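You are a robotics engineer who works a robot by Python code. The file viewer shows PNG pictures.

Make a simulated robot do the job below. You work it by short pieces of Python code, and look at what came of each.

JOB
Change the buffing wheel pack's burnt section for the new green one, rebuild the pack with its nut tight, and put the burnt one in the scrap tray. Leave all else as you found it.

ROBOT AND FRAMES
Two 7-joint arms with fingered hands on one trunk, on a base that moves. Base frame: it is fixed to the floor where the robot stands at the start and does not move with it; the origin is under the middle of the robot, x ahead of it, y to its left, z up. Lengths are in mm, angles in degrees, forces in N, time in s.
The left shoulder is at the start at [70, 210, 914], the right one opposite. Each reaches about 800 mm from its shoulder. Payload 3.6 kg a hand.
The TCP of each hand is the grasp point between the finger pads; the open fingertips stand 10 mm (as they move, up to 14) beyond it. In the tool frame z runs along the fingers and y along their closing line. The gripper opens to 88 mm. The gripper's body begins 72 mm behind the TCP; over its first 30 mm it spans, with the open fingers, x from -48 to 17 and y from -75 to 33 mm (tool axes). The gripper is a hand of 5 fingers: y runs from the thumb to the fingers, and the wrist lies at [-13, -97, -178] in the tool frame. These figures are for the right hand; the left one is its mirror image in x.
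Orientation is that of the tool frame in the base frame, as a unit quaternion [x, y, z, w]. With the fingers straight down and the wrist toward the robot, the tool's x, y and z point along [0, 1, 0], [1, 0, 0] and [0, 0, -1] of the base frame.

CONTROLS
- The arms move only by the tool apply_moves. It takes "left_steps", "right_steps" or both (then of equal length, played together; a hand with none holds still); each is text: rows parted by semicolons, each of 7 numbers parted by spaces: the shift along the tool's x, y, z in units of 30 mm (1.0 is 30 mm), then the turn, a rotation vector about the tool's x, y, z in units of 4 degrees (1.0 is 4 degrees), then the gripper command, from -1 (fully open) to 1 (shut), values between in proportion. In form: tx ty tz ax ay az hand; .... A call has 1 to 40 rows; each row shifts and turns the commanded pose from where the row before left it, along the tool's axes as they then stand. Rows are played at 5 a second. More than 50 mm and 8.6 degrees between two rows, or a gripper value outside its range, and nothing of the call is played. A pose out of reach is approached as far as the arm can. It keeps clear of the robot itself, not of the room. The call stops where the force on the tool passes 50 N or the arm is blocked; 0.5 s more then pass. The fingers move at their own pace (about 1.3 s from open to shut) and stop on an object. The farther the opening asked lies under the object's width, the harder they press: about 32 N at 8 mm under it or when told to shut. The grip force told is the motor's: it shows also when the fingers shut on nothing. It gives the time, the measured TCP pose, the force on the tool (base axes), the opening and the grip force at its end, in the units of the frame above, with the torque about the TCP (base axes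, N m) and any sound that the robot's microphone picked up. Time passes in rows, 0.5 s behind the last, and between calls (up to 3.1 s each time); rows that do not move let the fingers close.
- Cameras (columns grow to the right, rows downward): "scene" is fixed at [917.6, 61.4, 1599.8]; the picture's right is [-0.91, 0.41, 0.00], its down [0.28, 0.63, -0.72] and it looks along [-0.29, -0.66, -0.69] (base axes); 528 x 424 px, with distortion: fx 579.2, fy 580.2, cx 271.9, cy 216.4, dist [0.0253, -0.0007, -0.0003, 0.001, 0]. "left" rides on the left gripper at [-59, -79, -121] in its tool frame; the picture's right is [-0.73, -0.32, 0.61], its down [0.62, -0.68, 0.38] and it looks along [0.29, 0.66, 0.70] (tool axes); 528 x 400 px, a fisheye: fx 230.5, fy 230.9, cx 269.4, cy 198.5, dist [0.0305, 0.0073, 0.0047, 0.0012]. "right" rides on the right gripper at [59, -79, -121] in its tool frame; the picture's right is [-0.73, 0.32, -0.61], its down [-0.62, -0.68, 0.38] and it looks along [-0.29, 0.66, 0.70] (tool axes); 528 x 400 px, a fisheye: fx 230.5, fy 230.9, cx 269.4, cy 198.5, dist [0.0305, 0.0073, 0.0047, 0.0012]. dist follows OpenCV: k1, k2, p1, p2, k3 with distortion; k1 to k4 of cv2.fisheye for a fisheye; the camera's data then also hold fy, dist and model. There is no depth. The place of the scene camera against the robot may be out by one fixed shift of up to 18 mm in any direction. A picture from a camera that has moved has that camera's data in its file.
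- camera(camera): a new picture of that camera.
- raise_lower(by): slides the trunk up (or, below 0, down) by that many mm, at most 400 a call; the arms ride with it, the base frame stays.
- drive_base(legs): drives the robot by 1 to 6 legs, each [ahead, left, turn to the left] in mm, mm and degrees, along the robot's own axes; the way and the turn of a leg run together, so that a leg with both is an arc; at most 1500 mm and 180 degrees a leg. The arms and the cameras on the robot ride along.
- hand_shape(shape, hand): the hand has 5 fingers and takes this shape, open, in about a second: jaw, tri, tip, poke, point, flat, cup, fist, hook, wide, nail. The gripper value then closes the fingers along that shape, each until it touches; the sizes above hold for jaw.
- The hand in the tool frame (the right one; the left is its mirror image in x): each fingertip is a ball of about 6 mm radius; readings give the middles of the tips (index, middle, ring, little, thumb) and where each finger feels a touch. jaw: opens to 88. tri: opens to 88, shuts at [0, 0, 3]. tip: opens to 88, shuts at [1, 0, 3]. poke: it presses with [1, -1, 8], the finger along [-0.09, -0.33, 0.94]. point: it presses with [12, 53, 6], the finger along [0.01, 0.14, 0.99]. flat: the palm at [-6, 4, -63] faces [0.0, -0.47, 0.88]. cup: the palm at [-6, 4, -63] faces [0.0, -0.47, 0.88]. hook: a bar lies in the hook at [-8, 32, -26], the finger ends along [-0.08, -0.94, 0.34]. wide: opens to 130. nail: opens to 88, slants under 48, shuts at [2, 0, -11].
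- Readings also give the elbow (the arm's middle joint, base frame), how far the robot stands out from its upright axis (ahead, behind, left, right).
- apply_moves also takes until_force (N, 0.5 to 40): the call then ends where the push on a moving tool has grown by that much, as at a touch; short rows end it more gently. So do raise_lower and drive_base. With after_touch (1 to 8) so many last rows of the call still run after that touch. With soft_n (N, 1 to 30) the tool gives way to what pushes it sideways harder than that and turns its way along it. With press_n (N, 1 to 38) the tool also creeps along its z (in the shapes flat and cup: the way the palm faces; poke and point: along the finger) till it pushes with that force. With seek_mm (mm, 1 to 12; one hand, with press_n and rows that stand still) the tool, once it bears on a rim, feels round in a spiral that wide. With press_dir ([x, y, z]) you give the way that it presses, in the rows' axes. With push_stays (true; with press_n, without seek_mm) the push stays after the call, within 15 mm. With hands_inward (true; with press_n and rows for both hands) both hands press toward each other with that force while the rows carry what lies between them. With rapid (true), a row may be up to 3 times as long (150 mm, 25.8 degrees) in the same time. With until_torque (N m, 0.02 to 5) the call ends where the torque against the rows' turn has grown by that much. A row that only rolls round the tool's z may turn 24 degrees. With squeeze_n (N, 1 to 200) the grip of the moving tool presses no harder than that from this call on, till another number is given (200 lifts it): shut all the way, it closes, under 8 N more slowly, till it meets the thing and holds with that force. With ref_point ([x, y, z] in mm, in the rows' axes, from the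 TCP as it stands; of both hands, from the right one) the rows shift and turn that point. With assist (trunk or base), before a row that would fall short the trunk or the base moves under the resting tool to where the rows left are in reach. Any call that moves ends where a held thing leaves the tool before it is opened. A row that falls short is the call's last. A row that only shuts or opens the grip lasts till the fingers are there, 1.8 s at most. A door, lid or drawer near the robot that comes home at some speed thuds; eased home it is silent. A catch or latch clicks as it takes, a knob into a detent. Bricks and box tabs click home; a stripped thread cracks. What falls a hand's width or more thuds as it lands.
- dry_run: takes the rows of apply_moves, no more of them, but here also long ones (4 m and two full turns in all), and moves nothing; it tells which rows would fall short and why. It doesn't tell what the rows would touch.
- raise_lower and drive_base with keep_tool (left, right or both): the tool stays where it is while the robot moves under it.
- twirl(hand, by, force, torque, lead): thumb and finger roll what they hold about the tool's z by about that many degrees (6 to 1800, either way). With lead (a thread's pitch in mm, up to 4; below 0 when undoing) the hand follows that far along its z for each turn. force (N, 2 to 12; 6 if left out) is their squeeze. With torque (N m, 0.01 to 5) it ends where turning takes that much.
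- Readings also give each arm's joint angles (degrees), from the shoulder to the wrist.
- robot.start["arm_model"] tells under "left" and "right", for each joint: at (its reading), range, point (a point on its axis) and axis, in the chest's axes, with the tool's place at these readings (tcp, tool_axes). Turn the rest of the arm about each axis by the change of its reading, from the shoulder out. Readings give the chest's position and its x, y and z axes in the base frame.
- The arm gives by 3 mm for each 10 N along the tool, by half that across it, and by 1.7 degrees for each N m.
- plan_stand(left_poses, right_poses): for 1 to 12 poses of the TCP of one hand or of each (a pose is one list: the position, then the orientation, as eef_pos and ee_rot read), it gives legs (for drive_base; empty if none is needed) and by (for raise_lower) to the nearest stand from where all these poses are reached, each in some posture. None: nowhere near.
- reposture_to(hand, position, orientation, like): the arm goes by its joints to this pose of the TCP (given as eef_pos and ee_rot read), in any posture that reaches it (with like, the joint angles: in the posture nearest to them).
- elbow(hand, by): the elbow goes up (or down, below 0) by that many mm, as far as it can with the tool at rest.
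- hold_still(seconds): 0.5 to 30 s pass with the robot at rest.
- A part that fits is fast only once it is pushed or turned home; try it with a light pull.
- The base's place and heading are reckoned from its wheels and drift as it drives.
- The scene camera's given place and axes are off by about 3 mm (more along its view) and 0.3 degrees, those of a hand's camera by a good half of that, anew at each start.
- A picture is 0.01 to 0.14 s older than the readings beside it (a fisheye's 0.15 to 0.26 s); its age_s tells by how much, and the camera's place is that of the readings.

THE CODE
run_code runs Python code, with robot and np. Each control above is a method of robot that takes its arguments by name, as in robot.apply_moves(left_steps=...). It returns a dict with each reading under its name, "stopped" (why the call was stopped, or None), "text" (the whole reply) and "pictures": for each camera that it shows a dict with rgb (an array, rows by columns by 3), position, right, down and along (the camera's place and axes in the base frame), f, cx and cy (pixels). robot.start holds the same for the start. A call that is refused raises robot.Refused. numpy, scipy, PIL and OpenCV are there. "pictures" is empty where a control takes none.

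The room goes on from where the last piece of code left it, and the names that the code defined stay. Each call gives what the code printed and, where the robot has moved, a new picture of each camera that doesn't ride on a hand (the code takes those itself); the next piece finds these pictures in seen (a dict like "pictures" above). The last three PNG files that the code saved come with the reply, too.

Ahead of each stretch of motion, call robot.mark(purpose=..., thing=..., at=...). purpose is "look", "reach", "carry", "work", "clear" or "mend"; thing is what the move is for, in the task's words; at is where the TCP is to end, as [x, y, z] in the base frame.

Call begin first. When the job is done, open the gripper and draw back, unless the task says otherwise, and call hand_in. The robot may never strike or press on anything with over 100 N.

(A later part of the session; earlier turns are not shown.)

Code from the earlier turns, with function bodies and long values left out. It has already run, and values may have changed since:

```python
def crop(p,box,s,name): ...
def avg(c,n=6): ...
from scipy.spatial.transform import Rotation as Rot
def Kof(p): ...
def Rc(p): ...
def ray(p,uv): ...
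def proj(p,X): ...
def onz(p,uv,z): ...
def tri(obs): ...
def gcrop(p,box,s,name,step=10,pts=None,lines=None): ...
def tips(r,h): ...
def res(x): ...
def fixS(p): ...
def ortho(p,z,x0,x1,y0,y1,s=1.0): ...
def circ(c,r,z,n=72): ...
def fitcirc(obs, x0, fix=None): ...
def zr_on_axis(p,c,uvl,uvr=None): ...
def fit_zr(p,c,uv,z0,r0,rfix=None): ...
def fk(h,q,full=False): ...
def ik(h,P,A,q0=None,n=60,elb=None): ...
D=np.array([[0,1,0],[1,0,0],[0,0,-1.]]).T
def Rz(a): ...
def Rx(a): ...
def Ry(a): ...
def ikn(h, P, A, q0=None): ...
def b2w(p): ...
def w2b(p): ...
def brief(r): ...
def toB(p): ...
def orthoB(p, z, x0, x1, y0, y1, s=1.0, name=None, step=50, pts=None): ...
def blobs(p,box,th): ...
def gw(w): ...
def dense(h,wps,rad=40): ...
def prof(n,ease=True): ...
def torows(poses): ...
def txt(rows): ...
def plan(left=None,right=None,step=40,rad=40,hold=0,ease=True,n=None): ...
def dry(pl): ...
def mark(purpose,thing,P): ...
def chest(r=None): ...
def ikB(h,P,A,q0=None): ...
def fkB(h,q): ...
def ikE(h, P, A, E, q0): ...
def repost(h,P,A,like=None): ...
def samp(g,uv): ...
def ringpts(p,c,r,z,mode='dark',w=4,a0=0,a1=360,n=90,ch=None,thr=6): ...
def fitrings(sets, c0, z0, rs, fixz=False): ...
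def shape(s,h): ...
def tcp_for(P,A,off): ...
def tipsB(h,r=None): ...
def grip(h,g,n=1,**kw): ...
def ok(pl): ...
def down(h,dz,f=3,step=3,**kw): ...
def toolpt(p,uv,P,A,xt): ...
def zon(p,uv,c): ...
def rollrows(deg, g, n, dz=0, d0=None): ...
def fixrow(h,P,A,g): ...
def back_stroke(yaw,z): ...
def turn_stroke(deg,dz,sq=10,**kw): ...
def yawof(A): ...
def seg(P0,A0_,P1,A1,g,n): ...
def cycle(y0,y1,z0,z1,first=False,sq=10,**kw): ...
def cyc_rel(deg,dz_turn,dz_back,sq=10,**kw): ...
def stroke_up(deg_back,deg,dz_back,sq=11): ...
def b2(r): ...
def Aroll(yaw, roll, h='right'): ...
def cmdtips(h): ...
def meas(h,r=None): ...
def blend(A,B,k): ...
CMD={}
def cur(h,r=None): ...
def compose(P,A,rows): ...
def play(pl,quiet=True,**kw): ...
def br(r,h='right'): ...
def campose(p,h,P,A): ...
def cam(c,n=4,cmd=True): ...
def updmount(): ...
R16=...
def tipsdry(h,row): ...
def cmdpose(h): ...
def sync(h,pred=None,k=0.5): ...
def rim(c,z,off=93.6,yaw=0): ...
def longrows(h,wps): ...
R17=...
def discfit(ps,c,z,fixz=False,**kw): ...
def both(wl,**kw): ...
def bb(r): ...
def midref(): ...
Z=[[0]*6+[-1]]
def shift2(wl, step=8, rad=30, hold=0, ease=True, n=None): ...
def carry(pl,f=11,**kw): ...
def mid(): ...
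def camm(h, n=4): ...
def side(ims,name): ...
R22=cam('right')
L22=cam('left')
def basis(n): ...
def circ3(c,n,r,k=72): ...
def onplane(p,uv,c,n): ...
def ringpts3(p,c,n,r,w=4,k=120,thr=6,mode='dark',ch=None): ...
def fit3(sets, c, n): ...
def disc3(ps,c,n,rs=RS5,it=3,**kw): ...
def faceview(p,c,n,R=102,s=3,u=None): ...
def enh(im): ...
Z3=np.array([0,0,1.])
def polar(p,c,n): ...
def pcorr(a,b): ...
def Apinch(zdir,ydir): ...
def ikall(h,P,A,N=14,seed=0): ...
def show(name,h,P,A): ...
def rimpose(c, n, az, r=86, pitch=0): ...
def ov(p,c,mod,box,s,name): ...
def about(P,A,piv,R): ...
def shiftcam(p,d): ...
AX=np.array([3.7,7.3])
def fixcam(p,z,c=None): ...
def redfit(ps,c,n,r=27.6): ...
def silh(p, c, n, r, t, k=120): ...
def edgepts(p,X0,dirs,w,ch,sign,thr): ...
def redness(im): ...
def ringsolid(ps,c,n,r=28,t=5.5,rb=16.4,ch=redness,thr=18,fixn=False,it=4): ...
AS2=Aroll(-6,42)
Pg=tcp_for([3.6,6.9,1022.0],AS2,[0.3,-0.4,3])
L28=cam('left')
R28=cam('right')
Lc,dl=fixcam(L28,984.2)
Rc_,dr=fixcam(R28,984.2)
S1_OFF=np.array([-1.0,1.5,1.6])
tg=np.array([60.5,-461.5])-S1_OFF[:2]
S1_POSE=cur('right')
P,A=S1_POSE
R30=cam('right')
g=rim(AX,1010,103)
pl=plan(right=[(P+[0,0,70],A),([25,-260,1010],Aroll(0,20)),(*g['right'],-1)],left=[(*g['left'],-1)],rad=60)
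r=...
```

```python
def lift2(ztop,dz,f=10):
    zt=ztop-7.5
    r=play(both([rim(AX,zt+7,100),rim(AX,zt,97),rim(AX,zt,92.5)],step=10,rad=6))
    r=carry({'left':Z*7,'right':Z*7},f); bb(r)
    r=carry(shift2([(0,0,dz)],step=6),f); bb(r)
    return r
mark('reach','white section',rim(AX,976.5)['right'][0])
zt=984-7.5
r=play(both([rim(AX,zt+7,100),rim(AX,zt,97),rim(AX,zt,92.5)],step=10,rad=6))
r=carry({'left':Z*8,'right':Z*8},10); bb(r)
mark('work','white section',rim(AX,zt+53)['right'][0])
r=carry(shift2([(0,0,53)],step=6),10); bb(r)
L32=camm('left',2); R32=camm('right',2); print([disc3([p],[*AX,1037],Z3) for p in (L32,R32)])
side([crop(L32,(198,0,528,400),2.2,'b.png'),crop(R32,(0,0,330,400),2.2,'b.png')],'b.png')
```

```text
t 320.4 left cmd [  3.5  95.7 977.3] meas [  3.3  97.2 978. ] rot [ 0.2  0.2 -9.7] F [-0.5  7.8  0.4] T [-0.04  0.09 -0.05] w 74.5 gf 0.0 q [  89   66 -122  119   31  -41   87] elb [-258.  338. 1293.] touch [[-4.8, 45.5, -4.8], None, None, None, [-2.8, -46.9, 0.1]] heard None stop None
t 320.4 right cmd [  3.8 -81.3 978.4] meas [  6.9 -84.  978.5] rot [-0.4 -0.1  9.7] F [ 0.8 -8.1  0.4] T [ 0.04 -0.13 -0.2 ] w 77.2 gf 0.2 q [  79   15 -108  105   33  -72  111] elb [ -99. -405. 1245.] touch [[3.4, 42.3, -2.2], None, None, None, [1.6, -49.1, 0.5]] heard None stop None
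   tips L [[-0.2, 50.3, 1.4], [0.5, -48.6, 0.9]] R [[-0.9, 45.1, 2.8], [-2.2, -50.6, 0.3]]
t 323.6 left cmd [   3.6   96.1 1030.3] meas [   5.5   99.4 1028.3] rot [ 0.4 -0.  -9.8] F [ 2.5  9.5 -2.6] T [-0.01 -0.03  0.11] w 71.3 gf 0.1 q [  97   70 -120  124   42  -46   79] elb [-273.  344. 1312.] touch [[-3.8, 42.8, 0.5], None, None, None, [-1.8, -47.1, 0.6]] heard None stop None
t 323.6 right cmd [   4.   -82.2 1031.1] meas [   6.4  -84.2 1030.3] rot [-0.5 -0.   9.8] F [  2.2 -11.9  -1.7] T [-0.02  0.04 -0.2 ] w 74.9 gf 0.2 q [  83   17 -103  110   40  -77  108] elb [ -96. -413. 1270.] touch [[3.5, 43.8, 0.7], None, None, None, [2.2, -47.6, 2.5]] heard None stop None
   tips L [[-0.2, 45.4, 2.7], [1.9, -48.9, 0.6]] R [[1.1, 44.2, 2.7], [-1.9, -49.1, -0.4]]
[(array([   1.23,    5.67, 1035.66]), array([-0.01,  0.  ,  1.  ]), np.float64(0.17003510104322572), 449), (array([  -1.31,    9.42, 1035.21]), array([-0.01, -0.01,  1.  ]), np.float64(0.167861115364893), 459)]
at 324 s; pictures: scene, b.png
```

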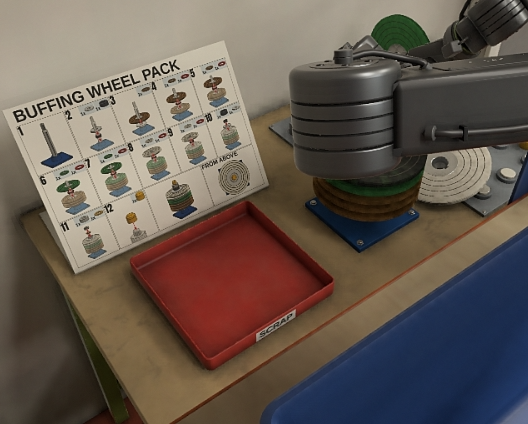

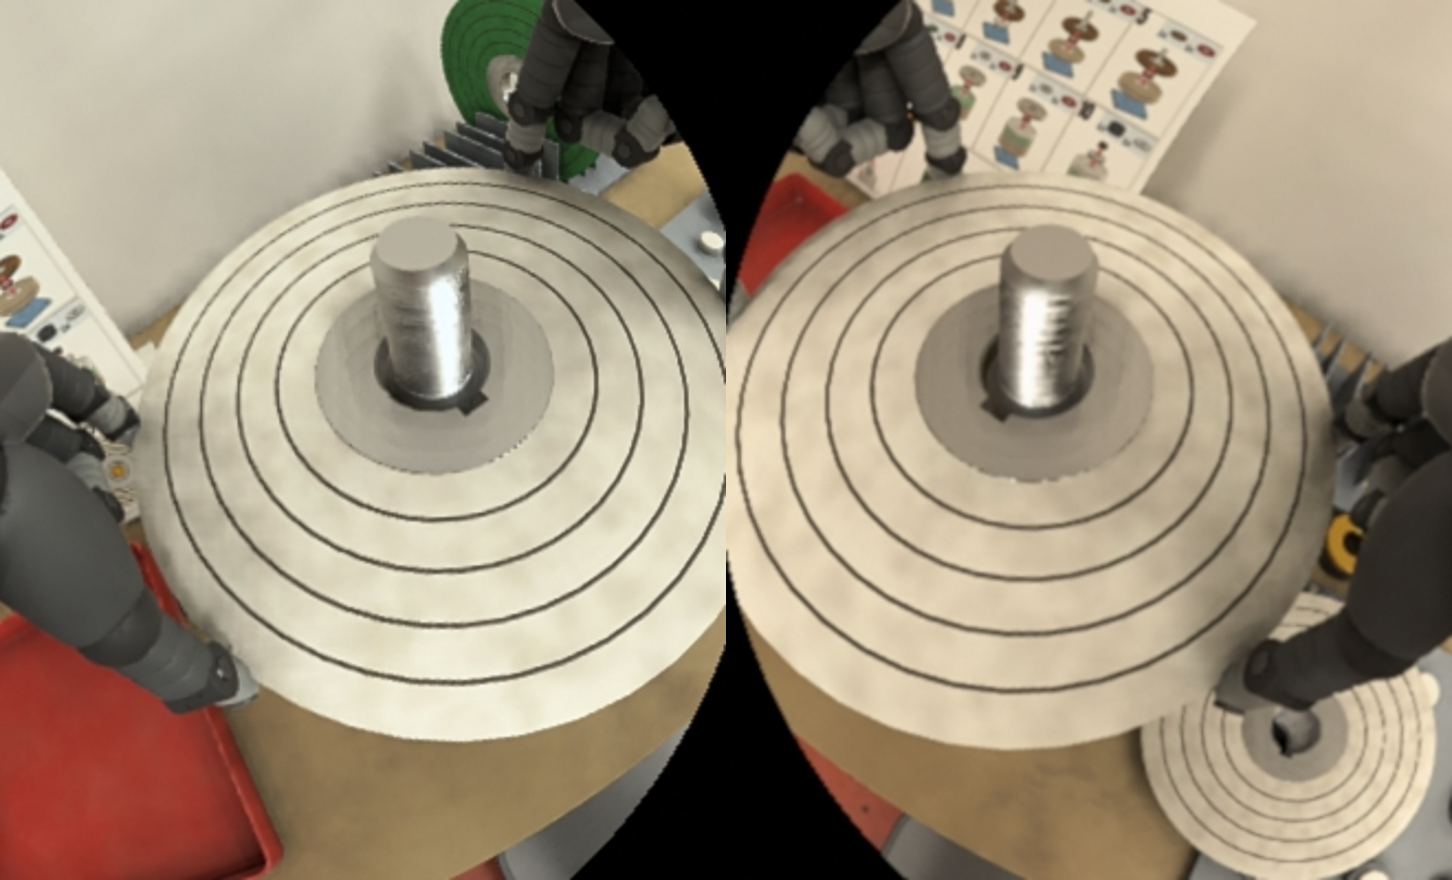

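```python
def refrows(steps):
    # steps: list of (world shift of the middle, yaw); rows for both hands about the middle, and plain rows for a dry run
    out={};dr={}
    for h in ['left','right']:
        P,A=cur(h); m=mid(); rows=[]; poses=[(P,A,-1)]
        for d,yw in steps:
            rows.append(list(A.T@np.array(d,float)/30)+list(A.T@[0,0,yw/4])+[-1])
            P,A=about(P,A,m,Rz(yw)); P=P+d; m=m+d; poses.append((P,A,-1))
        out[h]=rows; dr[h]=torows(poses)
    return out,dr
def turnrest(yaw,up=3,dn=5):
    st=[((0.7,0,up/2),0)]*2+[((0,0,0),yaw/4)]*4+[((0,0,-dn/3),0)]*3
    return refrows(st)
pl,dr=turnrest(-12)
if ok(dr):
    mark('work','white section',cur('right')[0]+[-18,2,-2])
    r=carry(pl,9); bb(r)
    L33=camm('left',2); R33=camm('right',2); print([disc3([p],[*AX,1035],Z3) for p in (L33,R33)])
    side([crop(L33,(198,0,528,400),2.2,'b.png'),crop(R33,(0,0,330,400),2.2,'b.png')],'b.png')
```

```text
t 328.3 left cmd [  24.1   95.4 1028.6] meas [  25.2   96.7 1028.2] rot [-11.6  -0.   -9.9] F [3.1 8.4 1.1] T [-0.01 -0.05  0.11] w 71.7 gf 0.1 q [  99   67 -122  116   56  -35   58] elb [-262.  340. 1318.] touch [[-4.5, 41.8, 0.7], None, None, None, [-3.2, -47.0, 0.9]] heard None stop None
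t 328.3 right cmd [ -13.1  -81.3 1029.3] meas [ -11.8  -84.  1031.1] rot [-12.3  -0.    9.9] F [  0.2 -11.3   1.5] T [ 0.    0.02 -0.1 ] w 74.2 gf 0.0 q [  90   10 -110  111   45  -82  127] elb [ -87. -382. 1301.] touch [[4.4, 42.5, 0.0], None, None, None, [2.3, -46.6, 0.6]] heard None stop None
   tips L [[0.2, 44.1, 2.7], [1.3, -48.9, 0.1]] R [[0.3, 44.1, 2.7], [-1.6, -48.7, 0.1]]
[(array([   2.16,    5.71, 1034.13]), array([-0.01,  0.  ,  1.  ]), np.float64(0.17300321716076894), 447), (array([   1.28,   10.69, 1033.38]), array([-0.01, -0.  ,  1.  ]), np.float64(0.1690355367502292), 459)]
at 329 s; pictures: scene, b.png
```

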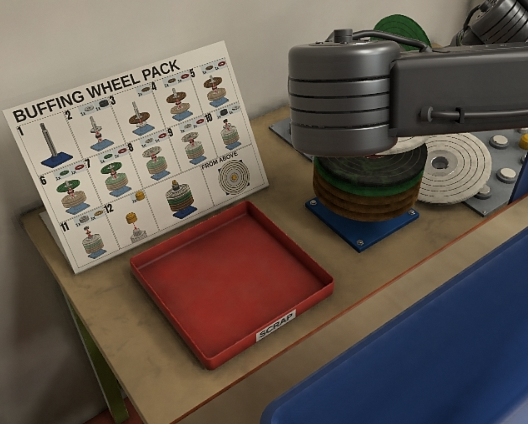

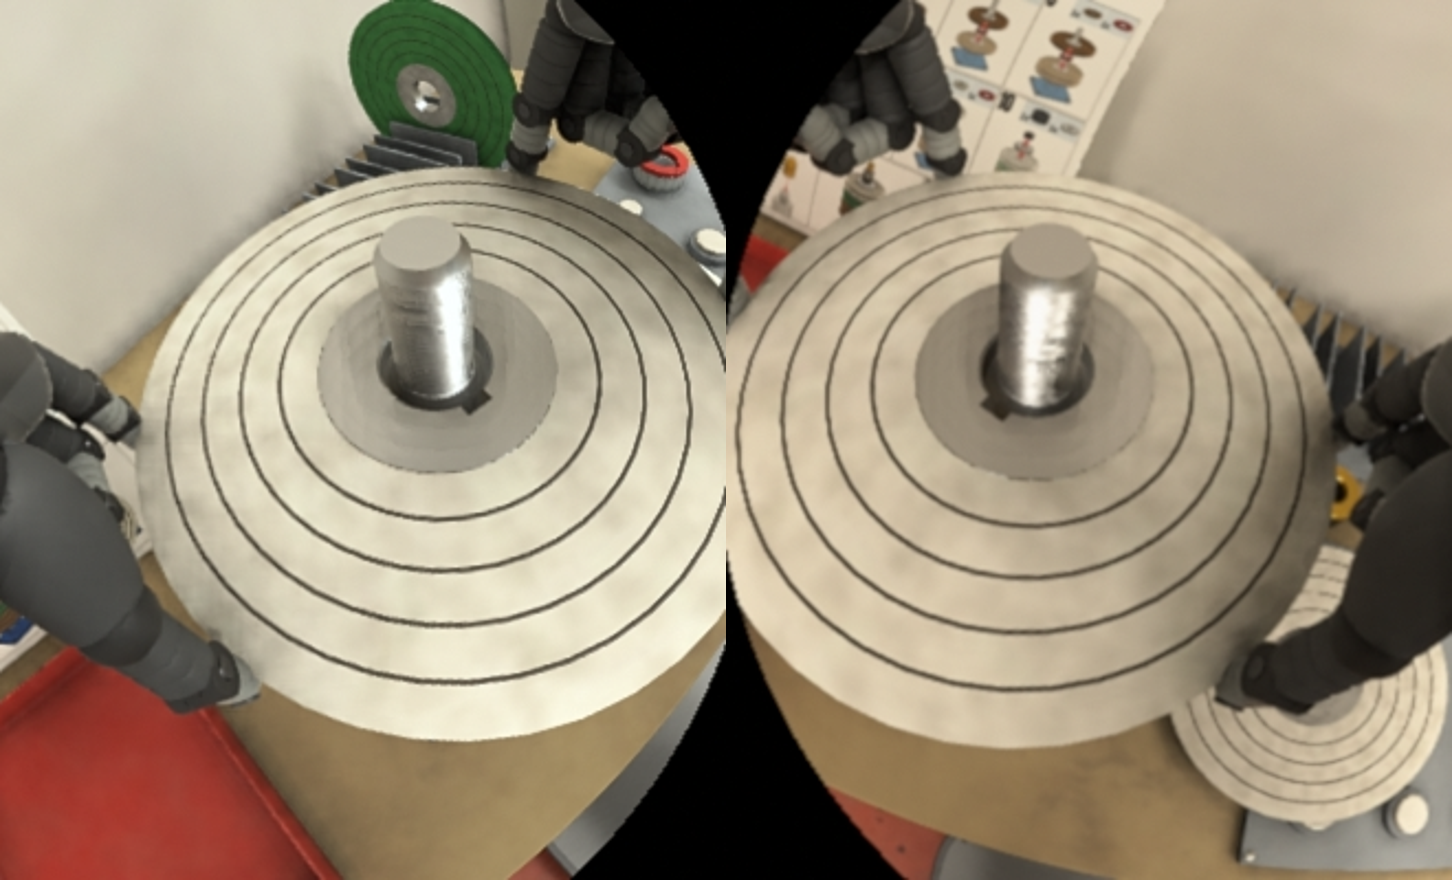

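```python
Pl,Al=cur('left'); Pr,Ar=cur('right'); u=(Pl-Pr)/np.linalg.norm(Pl-Pr)
LW=(np.array([15,170,1080.]),Rz(-15)@D)
Pp,Ap=rimpose([*AX,1027],Z3,270,r=150)
Amid=blend(Ar,Ap,0.25)
pl=plan(left=[(Pl+u*14,Al),(Pl+u*40+[0,0,20],Al),LW],right=[(Pr-u*14,Ar),(Pr-u*70+[0,0,8],Amid),(Pp,Ap)],rad=25,step=36)
print(len(pl['left']))
pl0=plan(left=[(Pl+u*12,Al)],right=[(Pr-u*12,Ar)],step=5)
if ok(pl):
    mark('clear','white section',Pr-u*14)
    r=play(pl0)
    pl=plan(left=[(Pl+u*40+[0,0,20],Al),LW],right=[(Pr-u*70+[0,0,8],Amid),(Pp,Ap)],rad=25,step=40)
    if ok(pl):
        mark('reach','white section',rimpose([*AX,1027],Z3,270)[0])
        r=play(pl); bb(r); shape('jaw','right'); sync('right',CMD['right'])
L34=cam('left'); R34=cam('right'); print([disc3([p],[*AX,1034],Z3) for p in (L34,R34)])
crop(R34,(0,0,528,400),2.2,'a.png'); crop(L34,(228,0,528,330),3,'b.png')
```

```text
20
t 336.6 left cmd [  14.9  170.1 1079.9] meas [  15.9  169.  1080.7] rot [-14.7   0.1  -0.2] F [-0.1  0.6 -1. ] T [ 0.02 -0.01  0.  ] w 82.1 gf 0.1 q [ 105   77 -120  118   64  -42   36] elb [-314.  359. 1341.] touch None heard None stop None
t 336.6 right cmd [   3.8 -145.9 1027.1] meas [   3.8 -145.9 1027.8] rot [-155.4   89.7  -65.3] F [ 1.2 -0.5 -1.3] T [ 0.01 -0.    0.01] w 82.9 gf 0.0 q [ 64  44 -92  98 115 -34 118] elb [-178. -549. 1222.] touch None heard None stop None
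   tips L [[0.4, 49.7, 1.8], [-0.1, -50.4, 0.3]] R [[1.0, 49.2, 1.9], [0.4, -49.9, 1.1]]
[[4.6, 49.5, 2.0], [-8.7, 43.7, 2.6], [-22.2, 43.3, 1.8], [-35.9, 40.2, -11.5], [0.4, -49.9, 1.1]] 82.6
[(array([   3.73,    6.89, 1031.88]), array([0.07, 0.01, 1.  ]), np.float64(0.1752340625194222), 442), (array([   4.9 ,    8.88, 1033.15]), array([0.05, 0.01, 1.  ]), np.float64(0.35548317993914935), 84)]
at 338 s; pictures: scene, a.png, b.png
```

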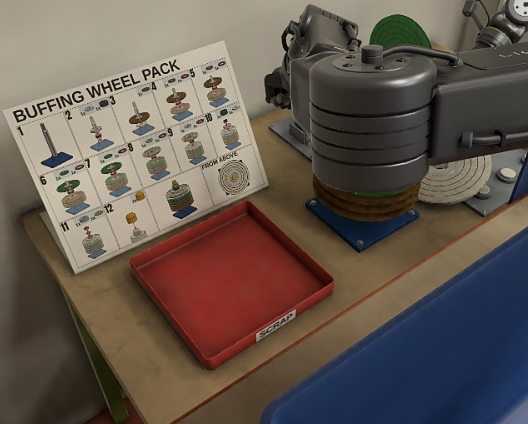

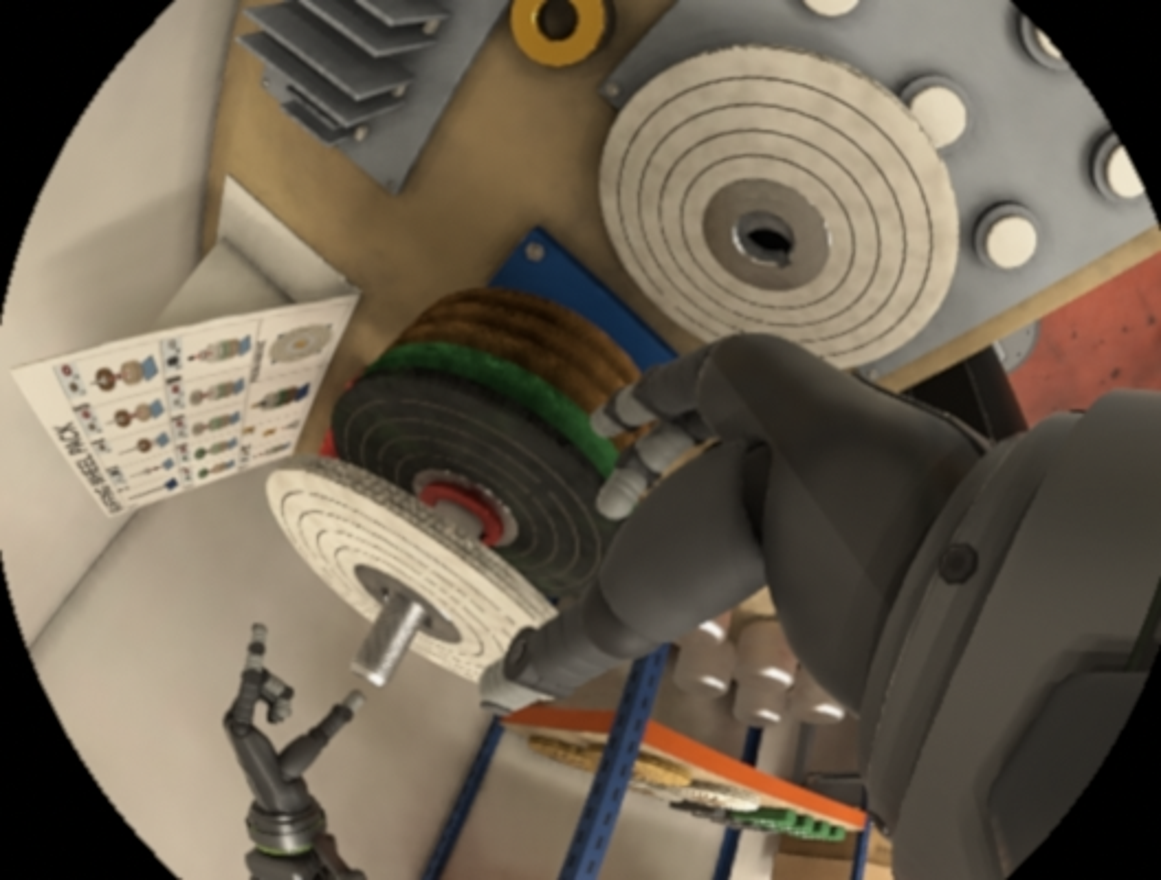

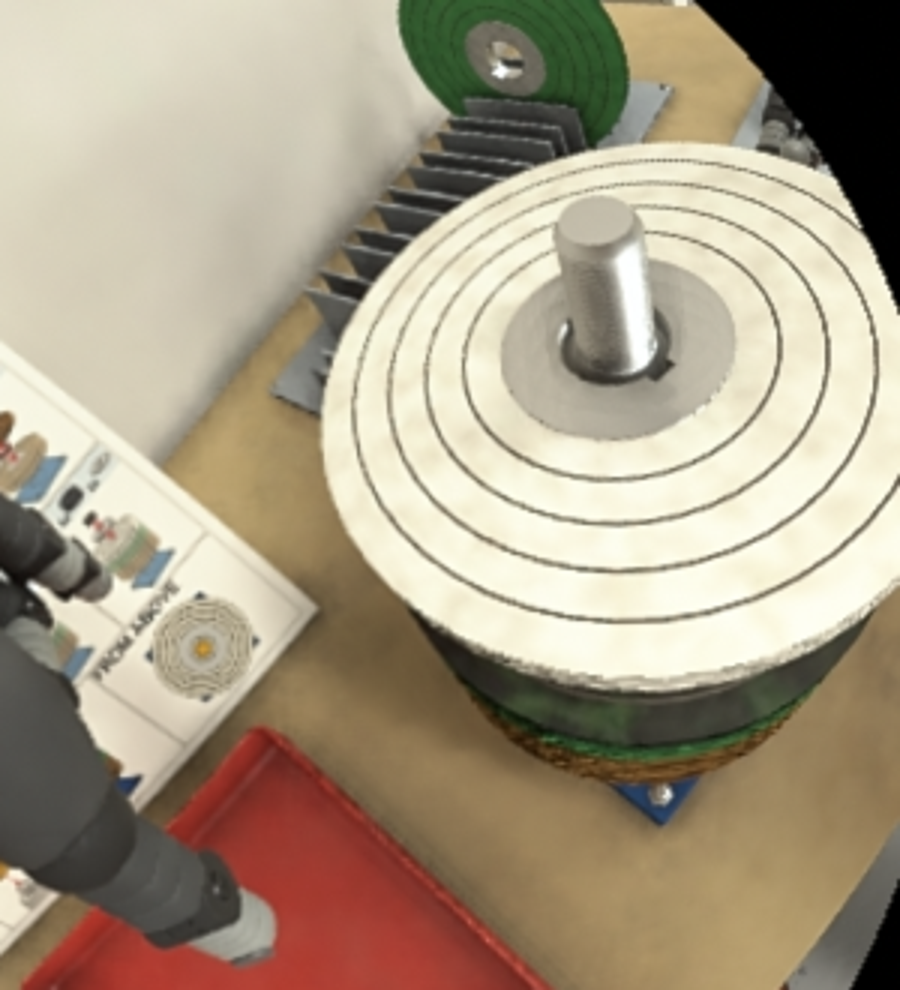

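```python
c,n,e,k=disc3([L34],[*AX,1034],Z3); c=np.array([*AX,c[2]]); print(c,n)
TH2=6.7   # half thickness
Pg,Ag=rimpose(c-TH2*n,n,270,r=87,pitch=8); print(Pg,Ag)
Pa,_=rimpose(c-TH2*n,n,270,r=118,pitch=8)
pl=plan(right=[(Pa,Ag,gw(40)),(Pg,Ag,gw(36))],step=10,rad=8)
if ok(pl):
    r=play(pl,until_force=3); br(r); print(r['right_fingertips'])
    R35=cam('right'); L35=cam('left'); crop(R35,(100,130,400,400),3.3,'a.png'); print(disc3([L35],c,n))
```

```text
[   3.7     7.3  1031.88] [0.07 0.01 1.  ]
[   3.23  -82.75 1025.82] [[ 1.   -0.07  0.01]
 [-0.    0.13  0.99]
 [-0.07 -0.99  0.13]]
t 340.9 right cmd [   3.5  -82.6 1025.7] meas [   3.4  -84.  1025.8] rot [ 117.2   81.7 -152.4] F [0.9 0.5 0.2] T [ 0.    0.02 -0.02] w 36.6 gf 0.0 q [ 59  34 -89  91 122 -32 114] elb [-164. -501. 1191.] touch None heard None stop None
[[5.0, 23.7, 2.9], [-9.4, 24.3, 2.4], [-23.1, 25.5, -0.1], [-35.5, 25.5, -9.6], [-0.4, -25.0, 2.0]]
(array([   3.74,    6.62, 1031.95]), array([0.07, 0.01, 1.  ]), np.float64(0.17463028699205552), 441)
at 341 s; pictures: scene, a.png
```

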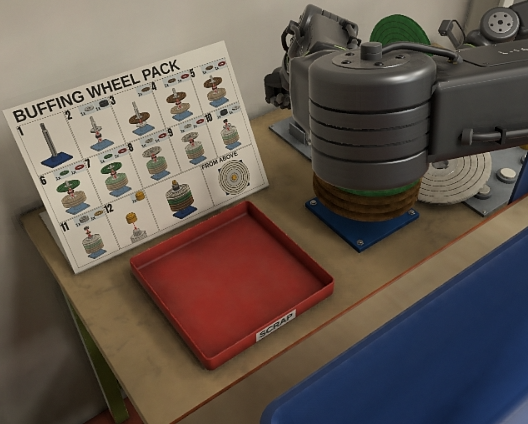

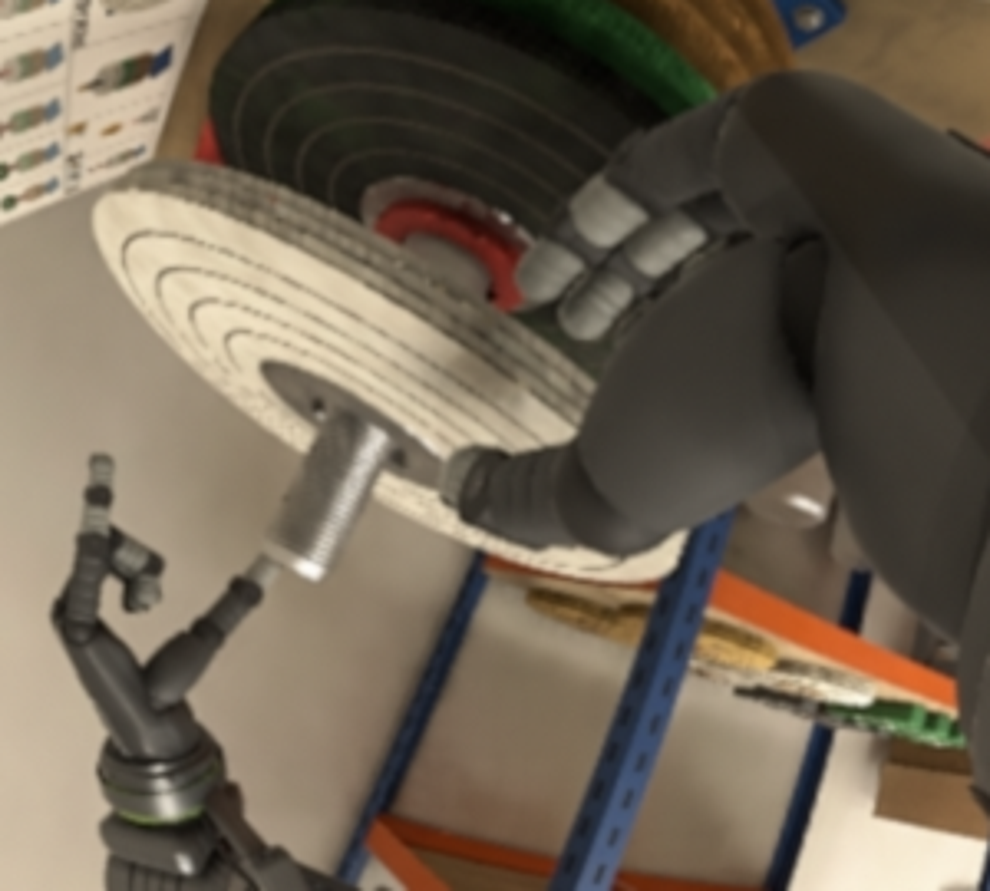

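```python
r=grip('right',1,squeeze_n=24); br(r); print(r['right_fingertips'])
L36=cam('left',2); print(disc3([L36],c,n))
P,A=cur('right')
mark('carry','white section',P+[0,0,80])
r=play(plan(right=[(P+[0,0,18],A)],step=3,hold=2),until_force=6); br(r); print(r['right_fingertips'])
L37=cam('left'); R37=cam('right'); c2,n2,e,k=disc3([L37],c+[0,0,18],n); print(c2,n2,e,k)
side([crop(L37,(298,30,528,270),3,'a.png'),crop(R37,(100,130,400,400),2.66,'a.png')],'a.png')
```

```text
t 342.9 right cmd [   3.7  -82.7 1025.8] meas [   3.9  -83.8 1025.6] rot [ 116.4   81.9 -153.2] F [ 0.2  0.2 -0.1] T [-0.09 -0.09 -0.02] w 7.3 gf 24.3 q [ 59  34 -89  92 121 -31 114] elb [-165. -504. 1193.] touch [[1.3, 6.1, 3.0], [-8.2, 5.6, 2.7], [-23.5, 3.9, 1.9], None, [-0.2, -8.2, 1.9]] heard None stop None
[[1.4, 9.2, 2.5], [-9.8, 8.7, 2.8], [-22.7, 7.6, -0.2], [-36.3, 5.5, -10.0], [-0.7, -12.1, 2.6]]
(array([   4.72,    6.52, 1031.32]), array([0.14, 0.01, 0.99]), np.float64(0.1753927441379517), 442)
t 345.2 right cmd [   3.9  -82.5 1041.2] meas [   3.   -82.8 1040.5] rot [ 118.5   82.  -151. ] F [ 0.2  0.2 -1.6] T [-0.12  0.01 -0.01] w 5.7 gf 23.4 q [ 61  35 -90  94 120 -31 117] elb [-163. -507. 1202.] touch [[7.1, 6.0, 3.5], [-9.3, 4.2, 3.7], [-21.5, 2.8, 0.3], None, [1.1, -10.2, 2.1]] heard None stop stopped in row 9 (right hand): the force on the tool changed by as much as was asked; the commanded pose now lies on the row's line, as far along as the tool got
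[[6.3, 9.9, 2.8], [-10.6, 8.2, 3.2], [-22.7, 7.6, -0.2], [-36.3, 5.5, -10.0], [1.3, -13.3, 1.3]]
[   7.09    6.44 1042.87] [0.06 0.12 0.99] 0.5100820018113552 321
at 345 s; pictures: scene, a.png
```

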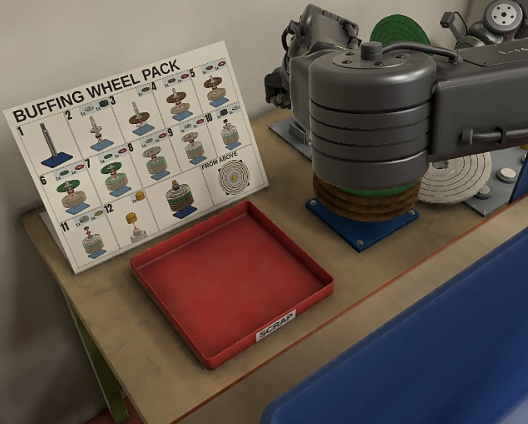

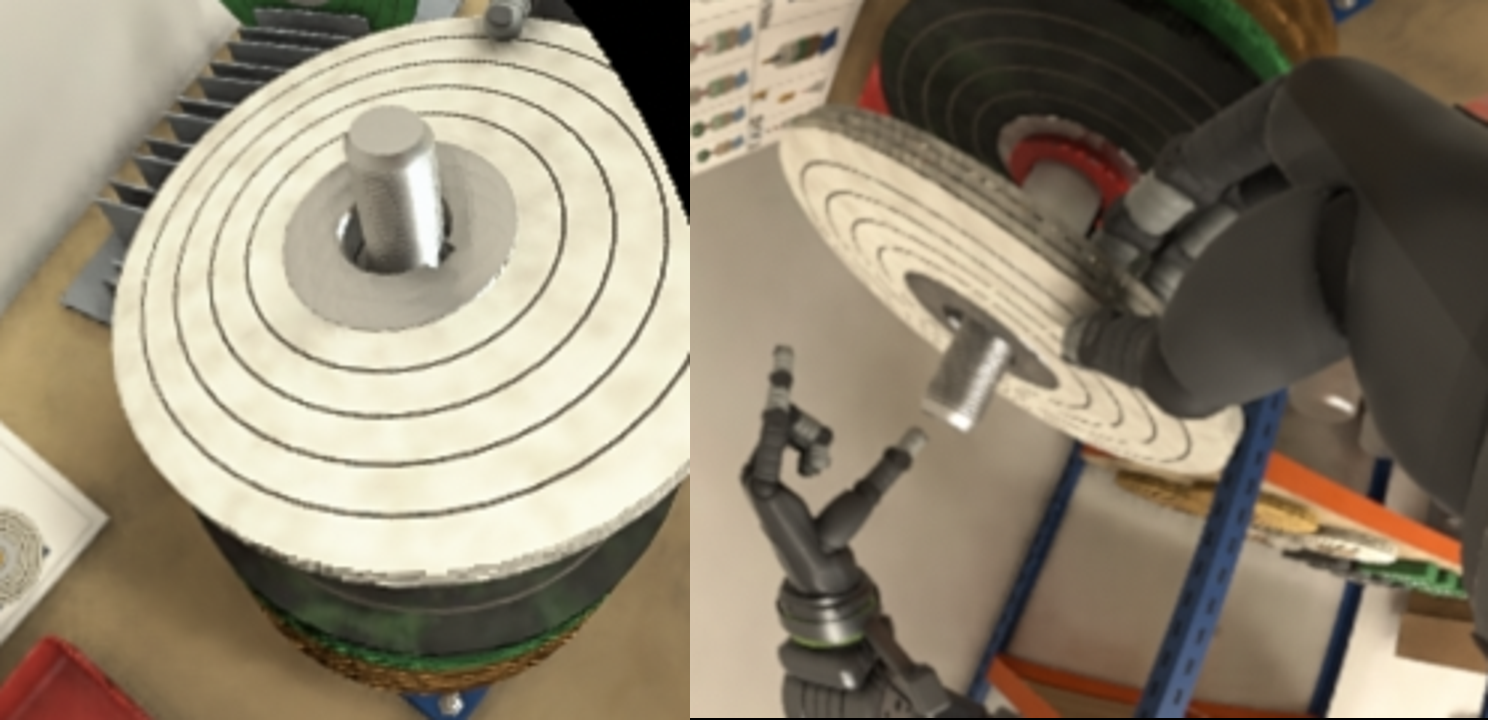

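```python
def discsearch(ps,c,n,spread=8,**kw):
    best=None; u,v,n=basis(n)
    for dz in (-spread,0,spread):
        for du,dv in ((0,0),(.1,0),(-.1,0),(0,.1),(0,-.1)):
            try: o=disc3(ps,np.array(c)+dz*n,n+du*u+dv*v,it=4,**kw)
            except Exception as ex: continue
            if best is None or o[2]/np.sqrt(o[3])<best[2]/np.sqrt(best[3]): best=o
    return best
c2,n2,e,k=discsearch([L37],[7,6,1040],[0.1,0.1,1]); print(c2,n2,e,k)
P,A=cur('right'); print('in tool',A.T@(c2-P),A.T@n2)
print(disc3([R37],c2,n2))
gcrop(L37,(298,30,528,270),4,'a.png',0,lines=[proj(L37,circ3(c2,n2,rr)) for rr in (87,48,16.4)])
```

```text
[   6.14    6.51 1040.09] [0.13 0.08 0.99] 0.17328003064610442 444
in tool [ 2.24 12.28 88.14] [ 0.07 -0.98  0.21]
(array([   9.2 ,    2.35, 1041.25]), array([0.14, 0.08, 0.99]), np.float64(0.7804041204074252), 117)
at 345 s; pictures: a.png
```

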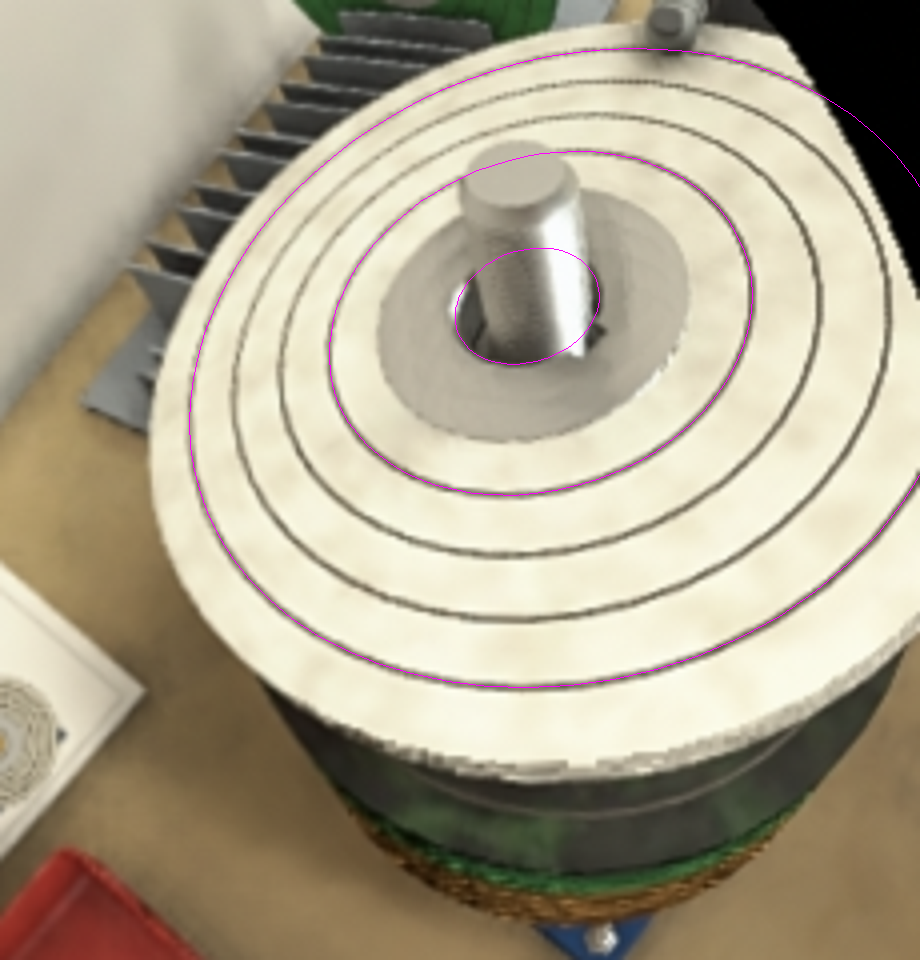

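```python
def minrot(a,b):
    a=np.array(a,float)/np.linalg.norm(a); b=np.array(b,float)/np.linalg.norm(b); v=np.cross(a,b); s=np.linalg.norm(v)
    return np.eye(3) if s<1e-9 else Rot.from_rotvec(v/s*np.arctan2(s,a@b)).as_matrix()
HELD={}
def hold(h,c,n):
    P,A=cur(h); HELD[h]=(A.T@(np.array(c)-P),A.T@n); return HELD[h]
def held(h,P=None,A=None):
    if P is None: P,A=cur(h)
    return P+A@HELD[h][0],A@HELD[h][1]
def handfor(h,c,n,e):
    # hand pose that puts the held section's face centre at c, its normal along n, with the hand in direction e from the centre
    ct,nt=HELD[h]; et=-(ct-nt*(ct@nt)); et/=np.linalg.norm(et)
    n=np.array(n,float); n/=np.linalg.norm(n); e=np.array(e,float); e=e-n*(e@n); e/=np.linalg.norm(e)
    A=np.c_[e,n,np.cross(e,n)]@np.c_[et,nt,np.cross(et,nt)].T
    return np.array(c,float)-A@ct,A
def azv(az): return np.array([np.cos(np.radians(az)),np.sin(np.radians(az)),0])
hold('right',c2+[0,0.7,0],n2)
pl=plan(right=[handfor('right',[*AX,1050],Z3,azv(269)),handfor('right',[*AX,1112],Z3,azv(269))],step=9,rad=5)
if ok(pl):
    r=play(pl,until_force=5); br(r); print(r['right_fingertips'])
    L38=cam('left'); R38=cam('right'); c3,n3,e,k=discsearch([L38],*held('right')); print(c3,n3,e,k); print(hold('right',c3+[0,0.7,0],n3))
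    side([crop(L38,(228,0,528,270),2.6,'a.png'),crop(R38,(100,130,400,400),2.6,'a.png')],'a.png')
```

```text
t 349.8 right cmd [   2.4  -82.1 1105.3] meas [   2.3  -83.1 1105.1] rot [ 73.2  77.4 162.6] F [-0.1  0.1 -1.7] T [-0.15 -0.01  0.03] w 5.7 gf 23.9 q [ 63  39 -86 102 118 -28 117] elb [-163. -523. 1216.] touch [[5.6, 5.1, 4.2], [-9.8, 5.4, 3.5], [-22.3, 3.3, 0.8], None, [-1.6, -10.1, 1.0]] heard None stop None
[[5.1, 7.6, 2.3], [-10.6, 8.2, 3.2], [-22.7, 7.6, -0.2], [-36.3, 5.5, -10.0], [-1.7, -13.7, 1.6]]
[   1.06    6.2  1111.33] [-0.01  0.01  1.  ] 0.11460597370880166 268
(array([-0.61, 12.63, 88.29]), array([ 0.06, -0.97,  0.22]))
at 350 s; pictures: scene, a.png
```

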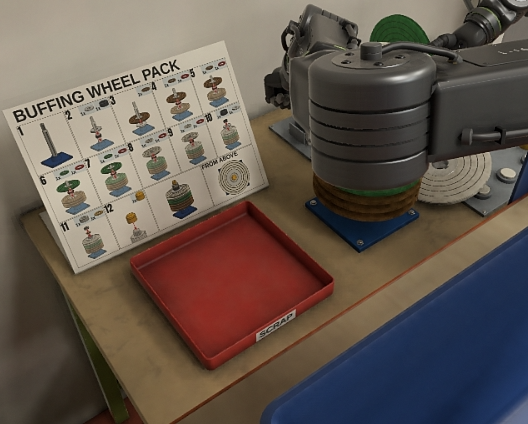

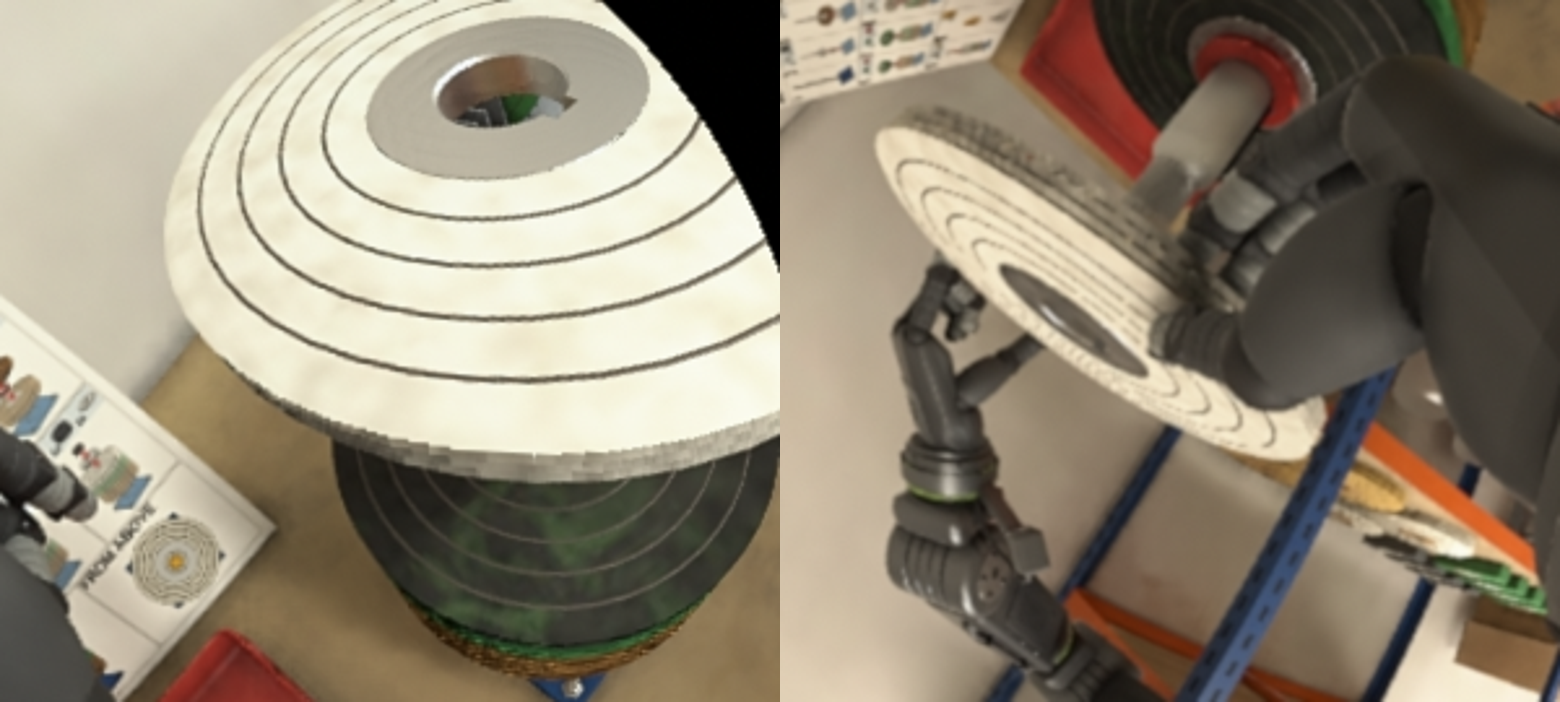

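```python
W2_HOLD=HELD['right']
gcrop(R16,(190,45,400,185),6,'a.png',10); gcrop(R22,(140,35,340,175),6,'b.png',10); gcrop(L22,(185,15,385,185),6,'c.png',10)
```

```text
at 350 s; pictures: a.png, b.png, c.png
```

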